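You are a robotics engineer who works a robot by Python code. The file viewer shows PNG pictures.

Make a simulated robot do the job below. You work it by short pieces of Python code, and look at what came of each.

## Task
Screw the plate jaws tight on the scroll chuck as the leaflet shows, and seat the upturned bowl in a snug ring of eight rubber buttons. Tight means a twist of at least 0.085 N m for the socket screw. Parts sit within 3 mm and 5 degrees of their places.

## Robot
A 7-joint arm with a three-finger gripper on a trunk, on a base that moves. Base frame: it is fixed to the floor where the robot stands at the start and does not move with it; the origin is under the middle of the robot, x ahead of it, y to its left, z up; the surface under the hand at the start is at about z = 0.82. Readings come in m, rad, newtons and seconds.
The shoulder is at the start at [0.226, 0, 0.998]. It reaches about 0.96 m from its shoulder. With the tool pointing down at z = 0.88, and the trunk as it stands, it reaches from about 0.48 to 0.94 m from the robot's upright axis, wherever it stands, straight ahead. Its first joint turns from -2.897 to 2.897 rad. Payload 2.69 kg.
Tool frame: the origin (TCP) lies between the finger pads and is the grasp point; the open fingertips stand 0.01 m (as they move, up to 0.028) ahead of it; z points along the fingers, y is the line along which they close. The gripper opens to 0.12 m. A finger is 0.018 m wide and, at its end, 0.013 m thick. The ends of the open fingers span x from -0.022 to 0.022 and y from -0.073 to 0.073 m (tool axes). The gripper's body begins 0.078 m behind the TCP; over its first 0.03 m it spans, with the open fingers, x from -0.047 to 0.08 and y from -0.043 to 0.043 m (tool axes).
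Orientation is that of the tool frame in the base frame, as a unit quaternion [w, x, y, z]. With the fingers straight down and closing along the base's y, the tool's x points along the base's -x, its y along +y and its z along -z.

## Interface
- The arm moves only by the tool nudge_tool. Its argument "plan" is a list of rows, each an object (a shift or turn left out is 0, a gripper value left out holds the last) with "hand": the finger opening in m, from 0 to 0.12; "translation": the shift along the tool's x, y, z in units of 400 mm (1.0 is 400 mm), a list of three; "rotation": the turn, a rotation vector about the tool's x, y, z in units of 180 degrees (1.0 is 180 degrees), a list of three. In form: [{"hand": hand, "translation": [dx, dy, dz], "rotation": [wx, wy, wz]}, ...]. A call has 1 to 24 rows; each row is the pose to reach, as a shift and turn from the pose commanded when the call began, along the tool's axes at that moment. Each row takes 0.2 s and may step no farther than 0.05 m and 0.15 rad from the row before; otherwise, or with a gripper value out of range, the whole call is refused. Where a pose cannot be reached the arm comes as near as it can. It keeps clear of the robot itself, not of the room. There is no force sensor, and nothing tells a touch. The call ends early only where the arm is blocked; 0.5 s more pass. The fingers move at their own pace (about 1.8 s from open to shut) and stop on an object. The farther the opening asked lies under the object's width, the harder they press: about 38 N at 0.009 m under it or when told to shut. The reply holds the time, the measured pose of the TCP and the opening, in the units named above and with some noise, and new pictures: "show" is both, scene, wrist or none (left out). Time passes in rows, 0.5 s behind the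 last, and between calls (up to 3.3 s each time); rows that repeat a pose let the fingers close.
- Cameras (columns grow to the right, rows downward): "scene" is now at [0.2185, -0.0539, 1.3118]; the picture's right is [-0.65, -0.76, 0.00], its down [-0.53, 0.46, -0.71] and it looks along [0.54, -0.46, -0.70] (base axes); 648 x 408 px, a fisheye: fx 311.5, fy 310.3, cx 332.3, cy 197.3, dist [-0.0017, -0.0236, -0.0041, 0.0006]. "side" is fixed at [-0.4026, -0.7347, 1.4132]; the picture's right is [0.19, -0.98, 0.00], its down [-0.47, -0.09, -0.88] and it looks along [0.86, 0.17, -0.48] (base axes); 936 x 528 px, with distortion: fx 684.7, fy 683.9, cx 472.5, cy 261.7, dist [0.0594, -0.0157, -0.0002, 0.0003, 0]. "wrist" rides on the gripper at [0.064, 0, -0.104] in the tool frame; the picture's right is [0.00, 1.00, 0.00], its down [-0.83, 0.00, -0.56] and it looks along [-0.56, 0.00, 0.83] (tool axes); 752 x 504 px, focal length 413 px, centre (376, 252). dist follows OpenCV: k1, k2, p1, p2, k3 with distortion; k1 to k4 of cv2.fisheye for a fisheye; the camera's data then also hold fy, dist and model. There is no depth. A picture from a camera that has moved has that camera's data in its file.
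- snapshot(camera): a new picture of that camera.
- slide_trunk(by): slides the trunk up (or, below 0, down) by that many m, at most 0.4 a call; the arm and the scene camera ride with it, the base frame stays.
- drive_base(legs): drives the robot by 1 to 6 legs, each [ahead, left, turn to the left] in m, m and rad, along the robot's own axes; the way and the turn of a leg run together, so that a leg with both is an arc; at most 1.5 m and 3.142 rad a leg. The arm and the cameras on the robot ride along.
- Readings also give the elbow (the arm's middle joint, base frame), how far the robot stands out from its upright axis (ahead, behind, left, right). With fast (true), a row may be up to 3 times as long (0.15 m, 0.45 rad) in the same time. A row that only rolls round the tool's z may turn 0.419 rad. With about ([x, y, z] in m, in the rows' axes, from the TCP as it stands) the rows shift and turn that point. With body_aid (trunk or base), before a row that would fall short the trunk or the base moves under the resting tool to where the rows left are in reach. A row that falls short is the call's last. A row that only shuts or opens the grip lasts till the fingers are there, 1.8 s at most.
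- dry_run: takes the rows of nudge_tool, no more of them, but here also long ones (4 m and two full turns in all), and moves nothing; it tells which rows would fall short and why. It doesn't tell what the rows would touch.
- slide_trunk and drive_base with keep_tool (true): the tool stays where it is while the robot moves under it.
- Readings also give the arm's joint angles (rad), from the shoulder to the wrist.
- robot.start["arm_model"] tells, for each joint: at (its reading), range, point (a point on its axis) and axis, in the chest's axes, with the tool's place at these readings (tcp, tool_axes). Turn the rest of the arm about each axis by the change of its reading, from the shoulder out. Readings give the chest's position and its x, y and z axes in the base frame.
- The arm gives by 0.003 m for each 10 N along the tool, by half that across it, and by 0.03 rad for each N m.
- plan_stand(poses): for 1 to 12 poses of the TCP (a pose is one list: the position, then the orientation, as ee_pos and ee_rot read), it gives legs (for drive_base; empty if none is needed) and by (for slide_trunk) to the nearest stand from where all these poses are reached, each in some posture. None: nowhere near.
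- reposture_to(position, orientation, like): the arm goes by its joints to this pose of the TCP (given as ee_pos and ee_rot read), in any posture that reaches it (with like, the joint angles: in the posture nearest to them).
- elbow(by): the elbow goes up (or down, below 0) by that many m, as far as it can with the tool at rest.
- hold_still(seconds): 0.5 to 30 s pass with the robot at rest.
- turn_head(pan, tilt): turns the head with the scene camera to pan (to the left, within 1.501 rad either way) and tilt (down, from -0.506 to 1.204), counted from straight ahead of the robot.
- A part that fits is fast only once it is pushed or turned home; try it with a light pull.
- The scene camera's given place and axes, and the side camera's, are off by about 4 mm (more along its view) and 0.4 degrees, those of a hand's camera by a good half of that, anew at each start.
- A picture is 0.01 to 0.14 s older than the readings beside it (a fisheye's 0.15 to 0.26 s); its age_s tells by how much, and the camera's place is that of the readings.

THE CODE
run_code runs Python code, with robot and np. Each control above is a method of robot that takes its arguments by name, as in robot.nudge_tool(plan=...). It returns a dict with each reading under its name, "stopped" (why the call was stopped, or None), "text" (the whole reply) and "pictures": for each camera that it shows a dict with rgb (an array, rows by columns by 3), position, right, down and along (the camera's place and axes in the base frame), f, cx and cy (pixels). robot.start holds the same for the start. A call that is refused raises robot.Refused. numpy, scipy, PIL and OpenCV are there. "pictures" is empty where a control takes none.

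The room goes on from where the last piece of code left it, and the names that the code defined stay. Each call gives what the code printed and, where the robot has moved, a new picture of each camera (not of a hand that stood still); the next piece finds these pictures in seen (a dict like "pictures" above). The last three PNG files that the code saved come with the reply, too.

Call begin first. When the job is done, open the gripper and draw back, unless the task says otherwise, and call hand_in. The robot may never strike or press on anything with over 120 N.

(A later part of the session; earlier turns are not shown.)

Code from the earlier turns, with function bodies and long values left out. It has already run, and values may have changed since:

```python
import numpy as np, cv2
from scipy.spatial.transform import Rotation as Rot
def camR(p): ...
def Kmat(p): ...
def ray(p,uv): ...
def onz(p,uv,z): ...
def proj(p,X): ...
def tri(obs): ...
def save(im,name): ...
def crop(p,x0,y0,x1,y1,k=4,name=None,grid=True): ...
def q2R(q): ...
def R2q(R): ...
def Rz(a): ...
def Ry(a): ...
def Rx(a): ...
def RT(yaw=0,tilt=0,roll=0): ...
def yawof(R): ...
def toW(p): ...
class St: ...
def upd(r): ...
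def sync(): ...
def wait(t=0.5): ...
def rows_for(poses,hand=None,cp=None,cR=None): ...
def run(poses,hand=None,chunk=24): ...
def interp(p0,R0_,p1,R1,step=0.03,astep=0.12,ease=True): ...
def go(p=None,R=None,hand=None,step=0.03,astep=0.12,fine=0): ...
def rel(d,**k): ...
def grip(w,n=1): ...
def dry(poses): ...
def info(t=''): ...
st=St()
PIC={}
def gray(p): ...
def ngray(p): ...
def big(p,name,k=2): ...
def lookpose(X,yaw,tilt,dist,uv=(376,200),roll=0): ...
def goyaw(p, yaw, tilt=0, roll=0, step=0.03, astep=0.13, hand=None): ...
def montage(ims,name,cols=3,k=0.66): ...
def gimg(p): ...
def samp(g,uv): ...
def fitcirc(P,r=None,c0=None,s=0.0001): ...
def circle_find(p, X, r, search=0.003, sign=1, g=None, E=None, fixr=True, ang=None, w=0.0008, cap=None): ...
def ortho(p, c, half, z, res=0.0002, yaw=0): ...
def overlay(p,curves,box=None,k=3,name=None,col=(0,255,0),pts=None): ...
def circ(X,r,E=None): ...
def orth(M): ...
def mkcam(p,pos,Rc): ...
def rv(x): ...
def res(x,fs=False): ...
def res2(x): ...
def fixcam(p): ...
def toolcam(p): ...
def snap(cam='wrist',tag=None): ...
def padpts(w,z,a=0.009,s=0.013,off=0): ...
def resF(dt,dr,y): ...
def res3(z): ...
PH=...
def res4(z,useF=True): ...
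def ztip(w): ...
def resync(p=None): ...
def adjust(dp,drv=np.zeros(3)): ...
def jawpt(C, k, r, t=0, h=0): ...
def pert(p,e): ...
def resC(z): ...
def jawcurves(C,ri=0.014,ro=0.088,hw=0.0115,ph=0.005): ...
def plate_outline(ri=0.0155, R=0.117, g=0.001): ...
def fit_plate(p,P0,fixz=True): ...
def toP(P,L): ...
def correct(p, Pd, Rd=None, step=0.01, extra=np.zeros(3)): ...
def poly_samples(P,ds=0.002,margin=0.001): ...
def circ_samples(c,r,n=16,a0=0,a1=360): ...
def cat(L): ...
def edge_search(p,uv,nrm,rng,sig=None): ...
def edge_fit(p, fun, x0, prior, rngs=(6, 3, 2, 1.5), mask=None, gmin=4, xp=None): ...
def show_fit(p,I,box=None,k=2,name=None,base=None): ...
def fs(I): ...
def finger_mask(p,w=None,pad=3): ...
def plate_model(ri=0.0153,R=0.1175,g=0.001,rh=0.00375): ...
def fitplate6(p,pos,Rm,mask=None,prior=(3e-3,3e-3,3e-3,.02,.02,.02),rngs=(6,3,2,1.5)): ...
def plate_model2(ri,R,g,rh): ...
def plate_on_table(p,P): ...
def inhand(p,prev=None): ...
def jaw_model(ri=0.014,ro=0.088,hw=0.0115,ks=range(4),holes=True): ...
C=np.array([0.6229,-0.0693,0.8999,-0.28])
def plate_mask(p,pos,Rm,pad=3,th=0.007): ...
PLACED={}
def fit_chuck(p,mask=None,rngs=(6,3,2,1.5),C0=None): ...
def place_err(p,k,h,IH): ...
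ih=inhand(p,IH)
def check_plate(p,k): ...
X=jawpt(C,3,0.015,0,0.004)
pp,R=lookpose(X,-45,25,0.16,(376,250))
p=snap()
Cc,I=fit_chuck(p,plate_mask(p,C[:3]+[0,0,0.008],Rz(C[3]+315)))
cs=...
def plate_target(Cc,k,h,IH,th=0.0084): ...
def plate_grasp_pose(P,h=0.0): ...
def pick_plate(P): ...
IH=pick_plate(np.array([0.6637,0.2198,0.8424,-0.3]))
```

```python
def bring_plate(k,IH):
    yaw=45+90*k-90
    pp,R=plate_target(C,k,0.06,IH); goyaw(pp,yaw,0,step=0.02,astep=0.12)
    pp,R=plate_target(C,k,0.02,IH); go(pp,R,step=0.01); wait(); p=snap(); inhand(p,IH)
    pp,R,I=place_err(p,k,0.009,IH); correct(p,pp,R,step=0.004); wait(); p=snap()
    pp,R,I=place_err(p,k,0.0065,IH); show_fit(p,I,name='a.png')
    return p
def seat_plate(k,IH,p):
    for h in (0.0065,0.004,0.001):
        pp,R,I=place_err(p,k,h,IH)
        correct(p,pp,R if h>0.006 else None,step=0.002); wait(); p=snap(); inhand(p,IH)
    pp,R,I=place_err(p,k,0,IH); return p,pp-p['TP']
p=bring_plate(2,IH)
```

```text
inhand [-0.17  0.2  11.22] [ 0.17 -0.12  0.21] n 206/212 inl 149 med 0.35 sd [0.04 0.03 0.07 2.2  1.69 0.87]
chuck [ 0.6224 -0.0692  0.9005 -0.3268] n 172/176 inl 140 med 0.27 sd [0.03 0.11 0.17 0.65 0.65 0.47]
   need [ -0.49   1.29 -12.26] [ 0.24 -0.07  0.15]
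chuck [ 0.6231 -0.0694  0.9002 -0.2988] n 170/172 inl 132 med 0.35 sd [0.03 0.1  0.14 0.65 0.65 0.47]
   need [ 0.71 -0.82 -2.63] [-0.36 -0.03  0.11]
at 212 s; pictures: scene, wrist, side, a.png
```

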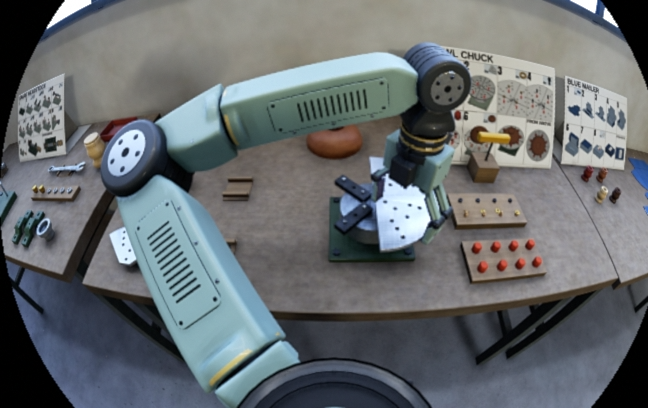

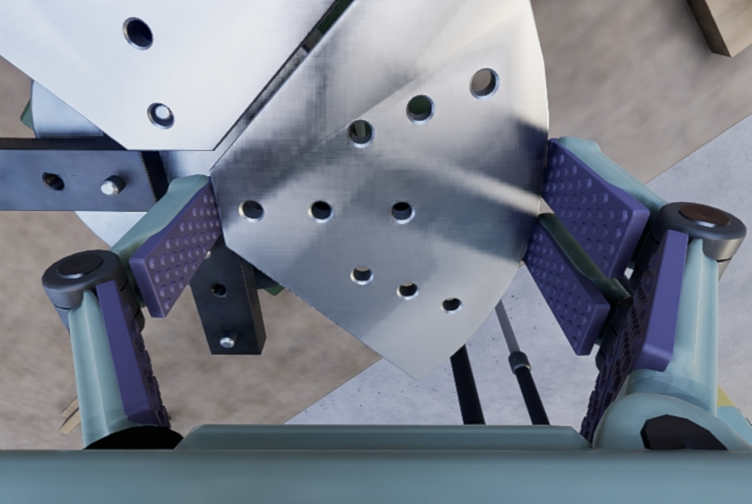

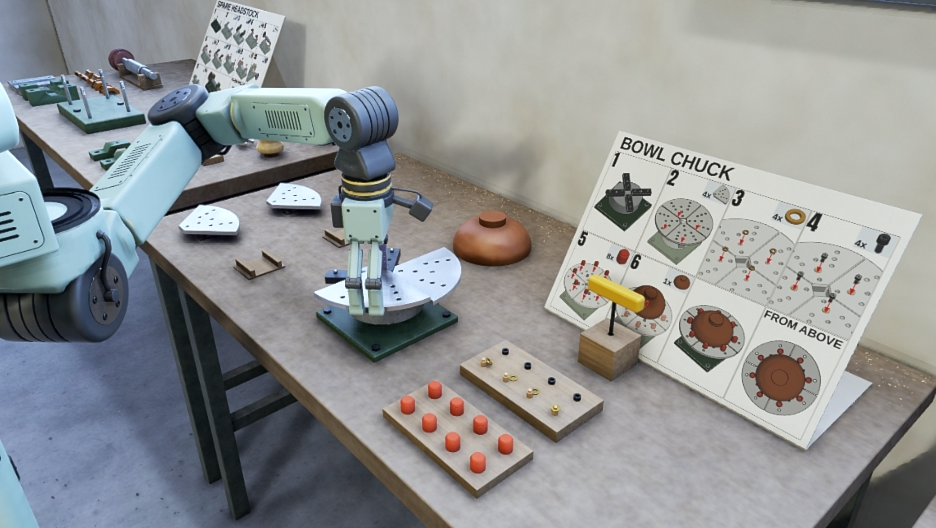

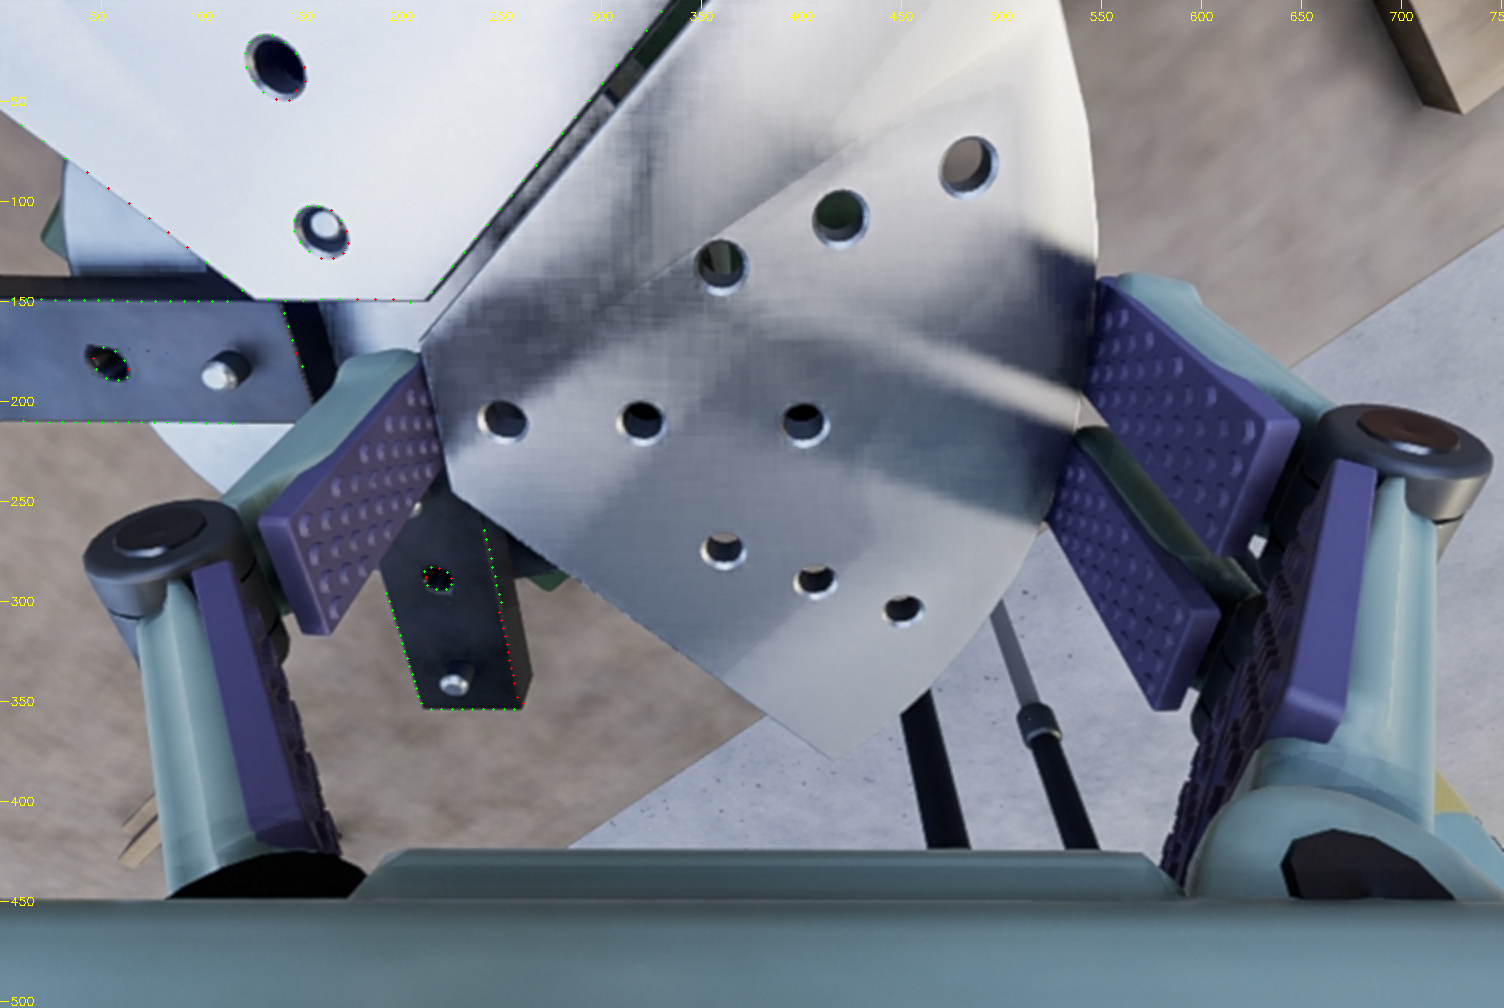

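```python
def seat_plate(k,IH,p):
    for it in range(5):
        pp,R,I=place_err(p,k,0.0062,IH); d=pp-p['TP']
        if np.linalg.norm(d[:2])<0.0004 and abs(d[2])<0.001: break
        correct(p,pp,R if it==0 else None,step=0.003); wait(); p=snap()
    for h in (0.003,0.0005):
        pp,R,I=place_err(p,k,h,IH); d=pp-p['TP']; d[:2]*=0.5; d[2]=max(d[2],-0.004)
        rel(d,step=0.002); wait(); p=snap(); inhand(p,IH)
    pp,R,I=place_err(p,k,0,IH); return p,pp-p['TP']
p,d=seat_plate(2,IH,p); crop(p,200,150,460,270,5,'a.png')
```

```text
chuck [ 0.6231 -0.0694  0.9002 -0.2988] n 170/172 inl 132 med 0.35 sd [0.03 0.1  0.14 0.65 0.65 0.47]
   need [ 0.71 -0.82 -2.93] [-0.36 -0.03  0.11]
chuck [ 0.6239 -0.0701  0.8992 -0.2656] n 161/164 inl 122 med 0.35 sd [0.03 0.12 0.16 0.65 0.65 0.49]
   need [-0.44  0.3   0.93] [ 0.2   0.18 -0.37]
chuck [ 0.6228 -0.0697  0.9003 -0.3024] n 163/164 inl 123 med 0.31 sd [0.03 0.1  0.14 0.65 0.65 0.49]
   need [0.43 0.14 1.  ] [ 0.08  0.1  -0.37]
chuck [ 0.6228 -0.0696  0.9003 -0.3082] n 162/166 inl 122 med 0.34 sd [0.03 0.11 0.14 0.65 0.65 0.49]
   need [0.33 0.15 0.68] [ 0.08  0.09 -0.38]
chuck [ 0.6228 -0.0696  0.9003 -0.3082] n 162/166 inl 122 med 0.34 sd [0.03 0.11 0.14 0.65 0.65 0.49]
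   need [ 0.33  0.15 -2.52] [ 0.08  0.09 -0.38]
inhand [-0.13  0.18 11.21] [ 0.09 -0.09  0.13] n 204/212 inl 156 med 0.30 sd [0.04 0.03 0.07 2.14 1.57 0.84]
chuck [ 0.6218 -0.0688  0.8997 -0.2748] n 162/163 inl 124 med 0.33 sd [0.03 0.11 0.14 0.65 0.65 0.49]
   need [-0.4   0.87 -4.01] [ 0.03  0.03 -0.38]
inhand [-0.17  0.19 11.18] [ 0.12 -0.04  0.14] n 207/212 inl 156 med 0.29 sd [0.04 0.03 0.07 2.16 1.62 0.84]
chuck [ 0.6222 -0.069   0.8997 -0.2763] n 150/152 inl 112 med 0.32 sd [0.03 0.1  0.13 0.65 0.64 0.52]
   need [-0.19 -0.04 -1.2 ] [ 0.19  0.15 -0.18]
at 217 s; pictures: scene, wrist, side, a.png
```

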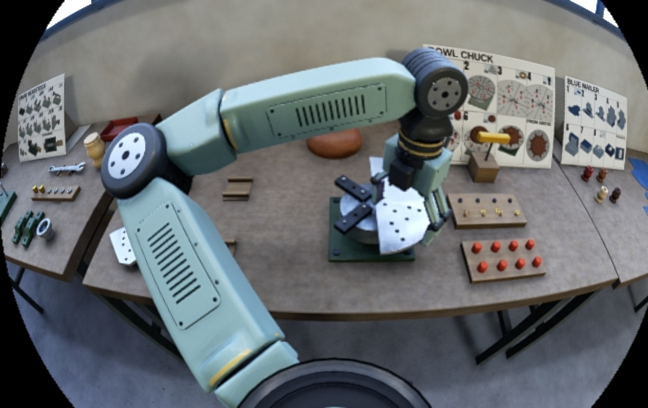

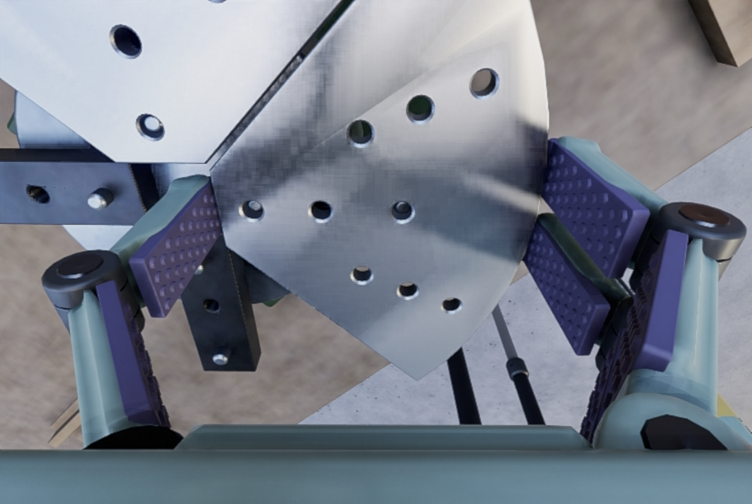

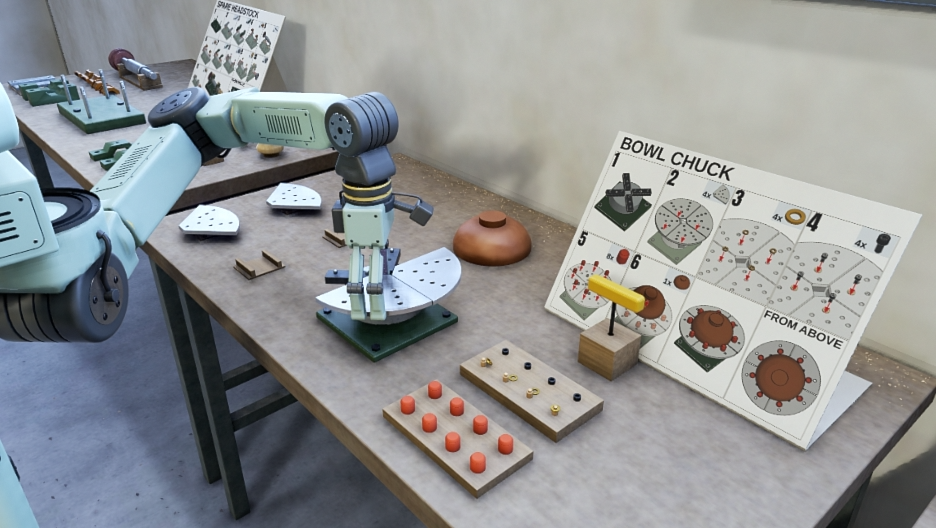

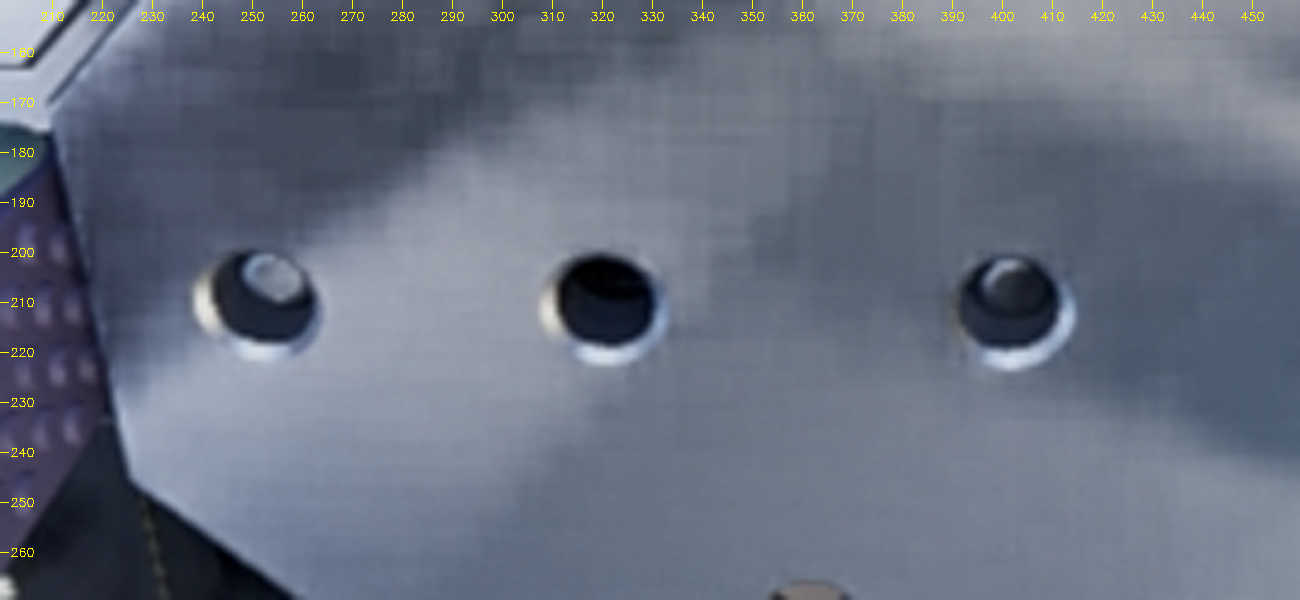

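```python
def finish_plate(k,IH,d):
    rel([0,0,d[2]-0.0025],step=0.002); wait(); p=snap(); ih=inhand(p,IH); place_err(p,k,0,ih)
    grip(0.112,2); wait()
    rel([0,0,0.02],step=0.005); rel([0,0,0.04],step=0.02,hand=0.12); wait(); p=snap()
    ab=check_plate(p,k); big(p,'a.png'); PLACED[k]=(np.array([0,0,0.0084]),Rz(45+90*k)); rel([0,0,0.03])
finish_plate(2,IH,d)
print(onz(PIC['p4a'],(724,147),0.8424),onz(PIC['p2a'],(743.5,118),0.8424))
goyaw([0.55,0.40,1.0],270,0); wait(); info(); p=snap()
```

```text
inhand [-0.14  0.23 11.24] [ 0.23 -0.17  0.16] n 207/212 inl 150 med 0.33 sd [0.04 0.03 0.07 2.1  1.71 0.87]
chuck [ 0.6229 -0.069   0.9002 -0.2688] n 145/151 inl 112 med 0.36 sd [0.03 0.1  0.13 0.65 0.64 0.53]
   need [-0.32  0.1  -0.47] [-0.19  0.09 -0.28]
plate 2 mid hole off [ 0.27 -0.04  9.23] rot [0.48 0.1  0.39] n 223/235 inl 184 med 0.23 sd [0.04 0.05 0.12 3.22 2.45 0.96] | n 242/244 inl 215 med 0.17 sd [0.03 0.09 0.16 0.66 0.63 0.45]
[0.691  0.4196 0.8424] [0.5461 0.3955 0.8424]
 p [0.5536 0.4021 1.0007] err(mm) [3.6  2.08 0.7 ] yaw -90.27 z [-0.0009  0.0027 -1.    ] rerr [ 0.15  0.05 -0.27] w 0.1197 q [-1.707  1.936  1.318  1.531  1.208  1.824 -1.473]
at 228 s; pictures: scene, wrist, side, a.png
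```

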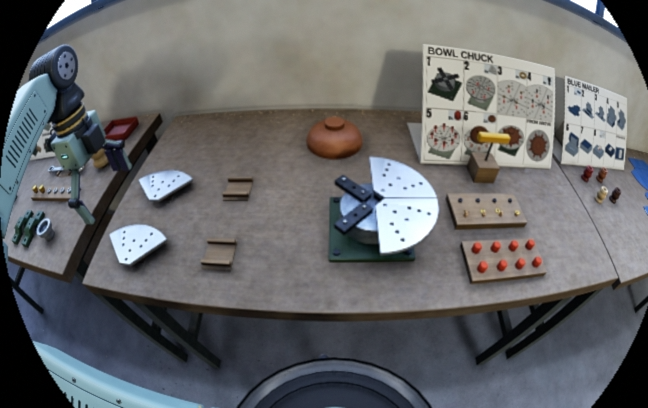

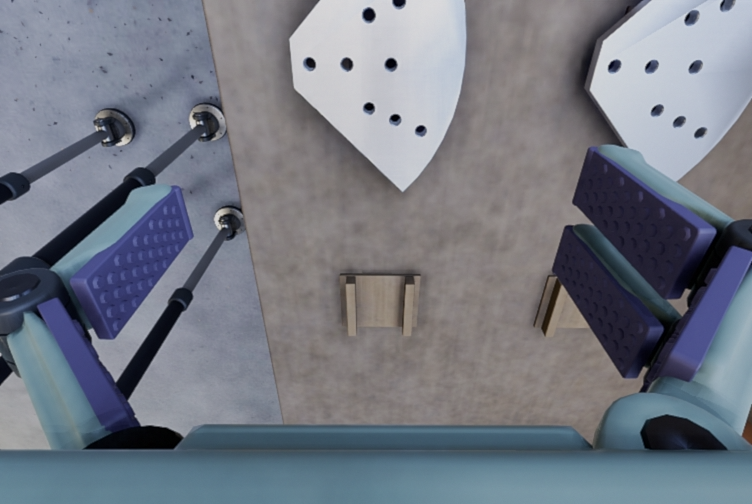

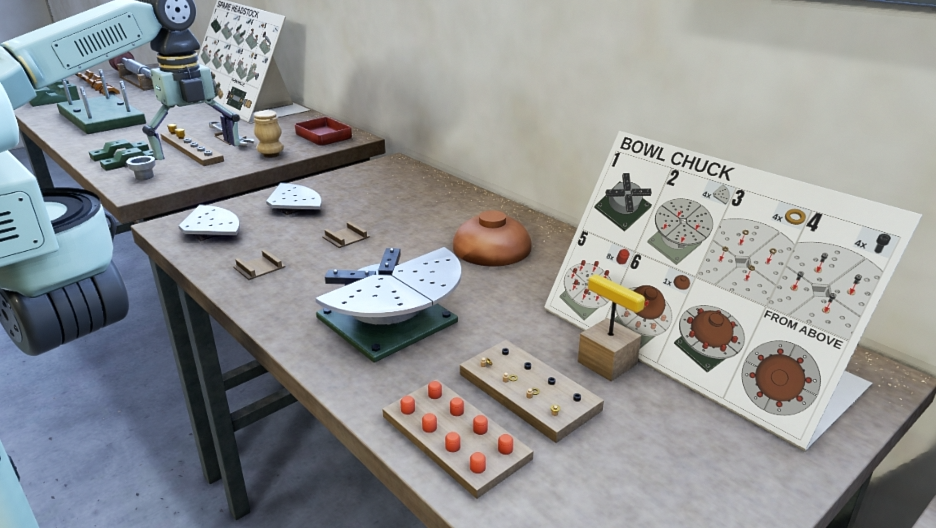

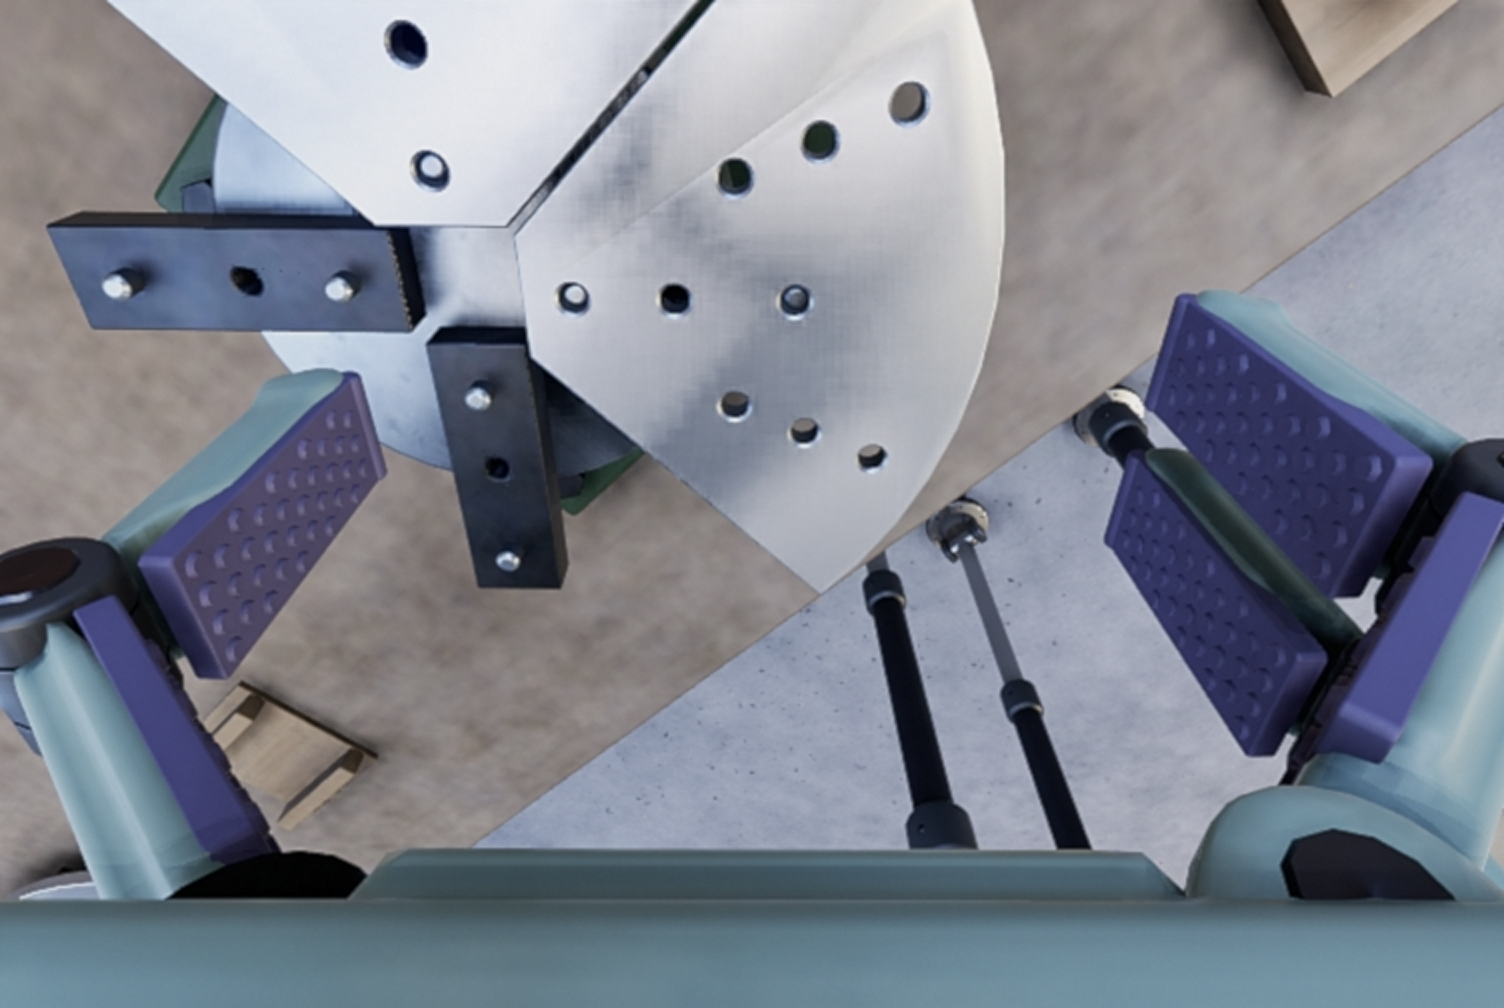

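```python
h=onz(p,[(309,64),(615,66)],0.8424);print(h)
P1=np.r_[h[0]-[0.026,0,0],-0.3]; P3=np.r_[h[1]-[0.026,0,0],-0.3]
IH=pick_plate(P1)
goyaw([0.60,0.2,1.0],150,0,step=0.02)
p=bring_plate(0,IH)
```

```text
[[0.5109 0.4209 0.8424]
 [0.6917 0.4201 0.8424]]
[ 0.4848  0.4198  0.8433 -0.2405] 9 n 227/234 inl 222 med 0.15 sd [0.03 0.04 0.09 0.91 0.94 0.84]
[ 0.4849  0.4217  0.8429 -0.2665] n 235/237 inl 202 med 0.25 sd [0.03 0.04 0.06 0.85 0.89 0.78]
[ 0.2468  0.0128 -1.219 ]
0.1025
inhand [-0.    0.17 11.65] [-0.01  0.25 -0.02] n 210/212 inl 175 med 0.19 sd [0.04 0.03 0.07 1.94 1.45 0.76]
inhand [-0.    0.25 11.93] [-0.11  0.05  0.03] n 210/212 inl 162 med 0.24 sd [0.04 0.03 0.07 2.1  1.5  0.76]
0.1025
inhand [ 0.04 -0.06 11.56] [-0.94  0.64 -0.16] n 210/212 inl 165 med 0.24 sd [0.04 0.03 0.07 1.96 1.47 0.81]
chuck [ 0.6218 -0.0696  0.8996 -0.2789] n 218/228 inl 201 med 0.20 sd [0.03 0.07 0.09 0.61 0.56 0.53]
   need [ -0.57  -0.18 -11.14] [-0.26 -0.09 -0.02]
chuck [ 0.6227 -0.0689  0.8999 -0.3175] n 216/221 inl 195 med 0.21 sd [0.03 0.07 0.09 0.61 0.55 0.49]
   need [-0.52  0.39 -1.81] [ 0.25 -0.13 -0.  ]
at 258 s; pictures: scene, wrist, side, a.png
```

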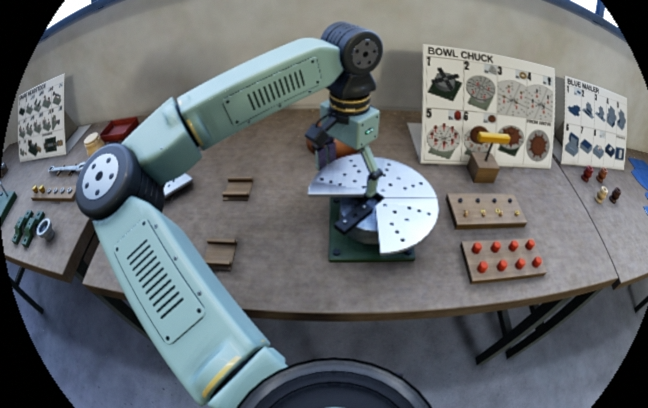

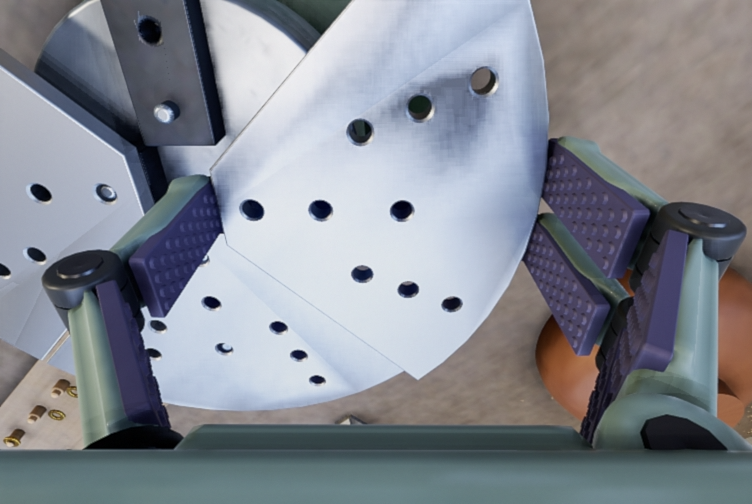

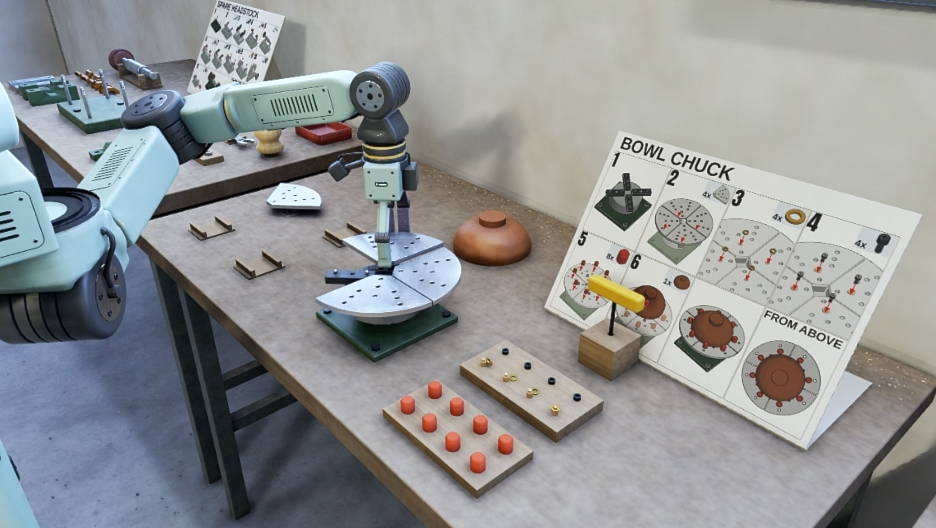

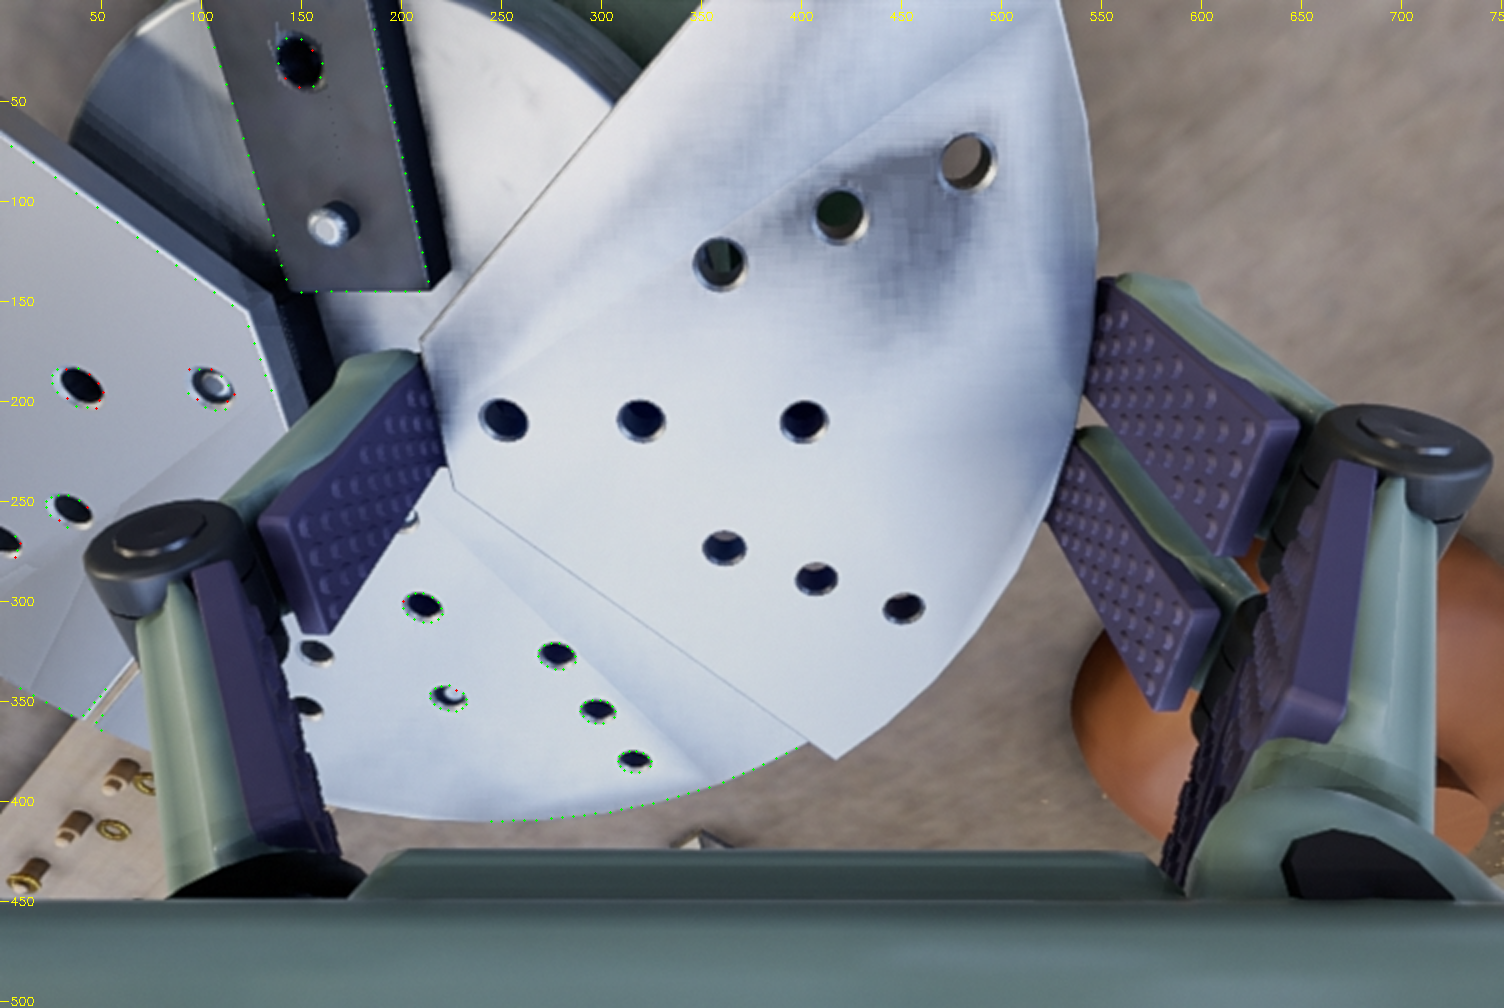

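```python
p,d=seat_plate(0,IH,p); crop(p,200,150,460,270,5,'a.png')
```

```text
chuck [ 0.6227 -0.0689  0.8999 -0.3175] n 216/221 inl 195 med 0.21 sd [0.03 0.07 0.09 0.61 0.55 0.49]
   need [-0.52  0.39 -2.11] [ 0.25 -0.13 -0.  ]
chuck [ 0.6226 -0.0704  0.8991 -0.3642] n 211/219 inl 188 med 0.21 sd [0.03 0.08 0.09 0.6  0.56 0.49]
   need [ 0.43 -0.45 -0.45] [-0.21  0.36  0.02]
chuck [ 0.6217 -0.07    0.8998 -0.3151] n 213/220 inl 193 med 0.23 sd [0.03 0.07 0.08 0.61 0.56 0.48]
   need [ 0.43 -0.47  0.29] [-0.25  0.38 -0.02]
chuck [ 0.6206 -0.0693  0.9002 -0.3471] n 216/222 inl 198 med 0.19 sd [0.03 0.07 0.08 0.6  0.54 0.47]
   need [-0.77  0.49  0.18] [-0.16  0.3   0.01]
chuck [ 0.6228 -0.0708  0.9005 -0.3106] n 213/219 inl 201 med 0.17 sd [0.03 0.07 0.08 0.6  0.54 0.48]
   need [ 0.54 -0.53 -0.15] [-0.18  0.29 -0.  ]
chuck [ 0.6234 -0.0701  0.9003 -0.2172] n 213/220 inl 198 med 0.21 sd [0.03 0.08 0.08 0.61 0.55 0.49]
   need [ 0.46  0.54 -3.4 ] [-0.1   0.29 -0.05]
inhand [ 0.11 -0.02 11.48] [-0.58  0.52 -0.14] n 212/212 inl 176 med 0.27 sd [0.04 0.03 0.07 1.95 1.39 0.76]
chuck [ 0.6222 -0.0712  0.8999 -0.3643] n 213/217 inl 197 med 0.21 sd [0.03 0.07 0.08 0.6  0.55 0.46]
   need [-0.51 -0.11 -2.21] [-0.08  0.16  0.02]
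inhand [ 0.23 -0.01 11.32] [-0.11  0.29 -0.  ] n 208/212 inl 177 med 0.22 sd [0.04 0.03 0.07 2.   1.41 0.76]
chuck [ 0.623  -0.069   0.8998 -0.2604] n 236/240 inl 188 med 0.25 sd [0.03 0.07 0.08 0.6  0.55 0.46]
   need [-0.52  0.04 -1.28] [-0.21  0.16  0.02]
at 265 s; pictures: scene, wrist, side, a.png
```

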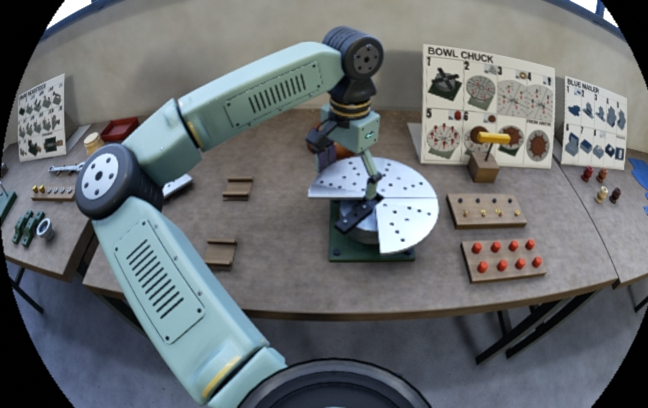

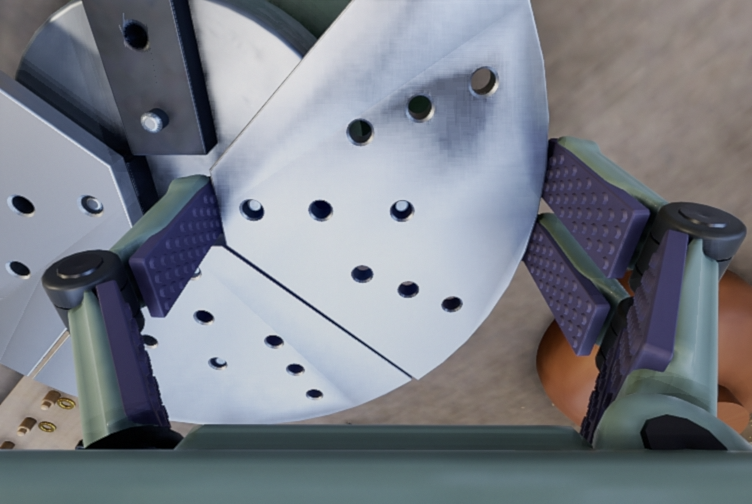

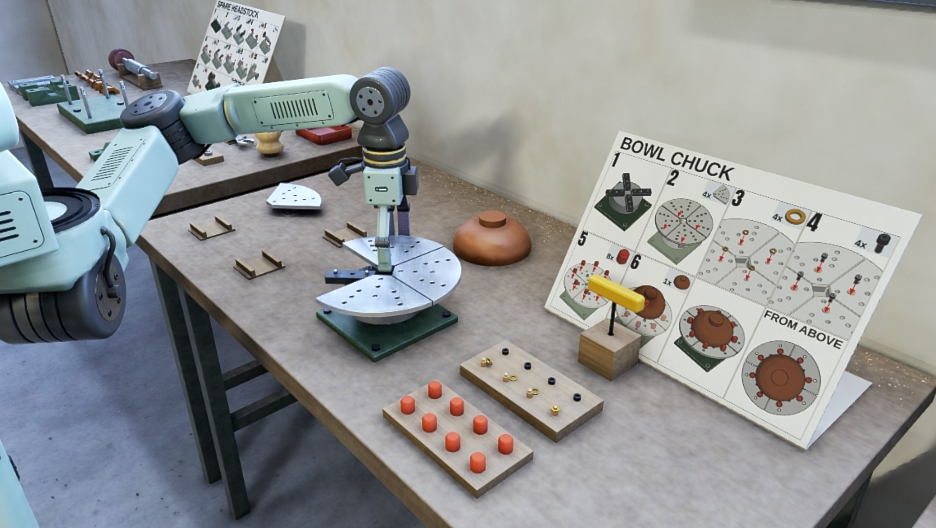

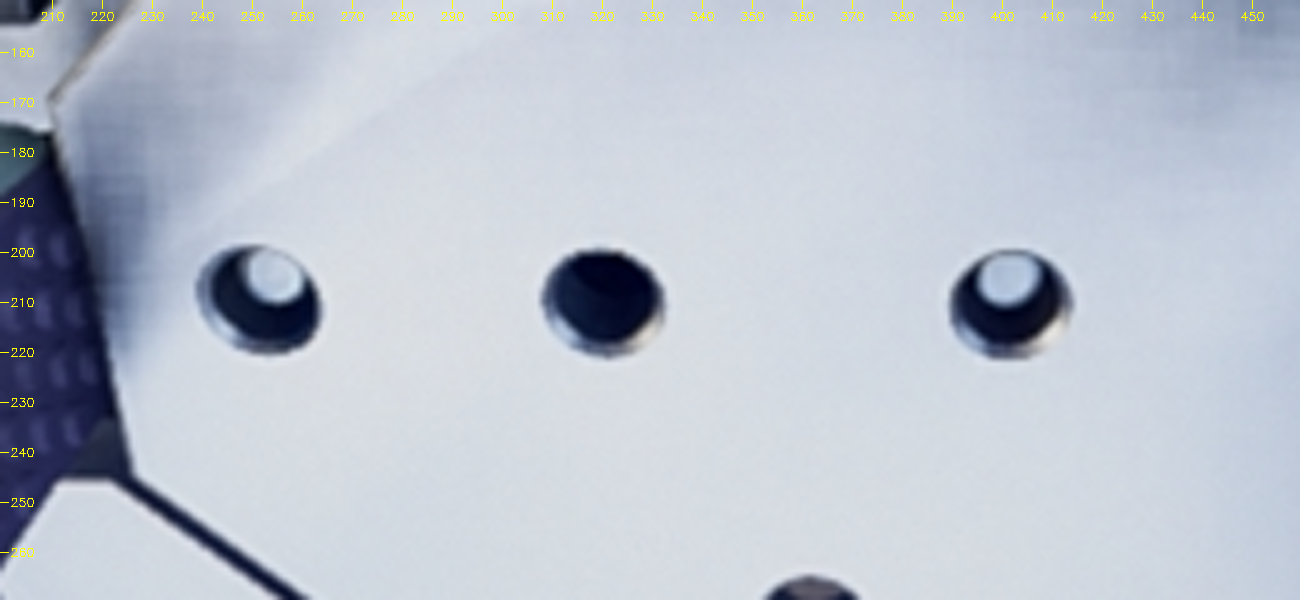

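```python
finish_plate(0,IH,d); import shutil; shutil.copy('a.png','b.png')
goyaw([0.66,0.15,1.0],120,0)
print(dry([(np.array([0.732,0.42,0.98]),RT(200)),(np.array([0.732,0.42,0.98]),RT(270)),(np.array([0.732,0.42,0.853]),RT(270))]))
goyaw([0.73,0.42,0.98],270,0); info()
IH=pick_plate(P3)
goyaw([0.62,0.2,1.0],150,0,step=0.02)
p=bring_plate(1,IH)
```

```text
inhand [ 0.24  0.   11.31] [-0.1   0.3   0.01] n 208/212 inl 177 med 0.21 sd [0.04 0.03 0.07 2.01 1.41 0.76]
chuck [ 0.6235 -0.0694  0.9006 -0.2588] n 235/239 inl 181 med 0.27 sd [0.03 0.07 0.08 0.6  0.56 0.46]
   need [ 0.11  0.09 -0.71] [-0.18 -0.09 -0.02]
plate 0 mid hole off [ 0.04 -0.16  8.97] rot [ 0.03  0.25 -0.25] n 212/233 inl 190 med 0.16 sd [0.05 0.05 0.14 3.2  2.37 0.99] | n 340/384 inl 253 med 0.31 sd [0.04 0.07 0.1  0.61 0.57 0.54]
every row is in reach
 p [0.73   0.4198 0.9788] err(mm) [-0.05 -0.17 -1.2 ] yaw -89.86 z [ 0.  0. -1.] rerr [0.   0.   0.14] w 0.1199 q [-1.103  1.993  1.751  0.808  1.143  1.737 -1.269]
[ 0.6648  0.4216  0.8426 -0.2618] 9 n 227/233 inl 221 med 0.14 sd [0.03 0.04 0.09 0.91 0.94 0.84]
[ 0.6648  0.4212  0.8429 -0.2427] n 236/236 inl 221 med 0.24 sd [0.03 0.04 0.06 0.84 0.89 0.77]
[ 0.2708 -0.7963 -0.5911]
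0.103
inhand [-0.77  0.16 11.92] [-0.19  0.55  0.18] n 213/214 inl 177 med 0.20 sd [0.04 0.03 0.06 1.92 1.4  0.72]
inhand [-0.76  0.19 12.09] [-0.26  0.45  0.19] n 212/214 inl 167 med 0.24 sd [0.04 0.03 0.07 2.   1.46 0.75]
0.103
inhand [-0.78 -0.01 12.03] [-0.83  0.67 -0.  ] n 214/214 inl 174 med 0.26 sd [0.04 0.03 0.08 2.04 1.54 0.76]
chuck [ 0.6224 -0.0687  0.8999 -0.3691] n 235/246 inl 188 med 0.25 sd [0.08 0.03 0.09 0.54 0.6  0.49]
   need [  1.29  -0.01 -11.13] [ 0.18 -0.27 -0.32]
chuck [ 0.6236 -0.0698  0.8999 -0.3489] n 228/235 inl 181 med 0.28 sd [0.08 0.03 0.09 0.52 0.6  0.49]
   need [-0.11  0.77 -2.29] [-0.29  0.34  0.15]
at 305 s; pictures: scene, wrist, side, b.png, a.png
```

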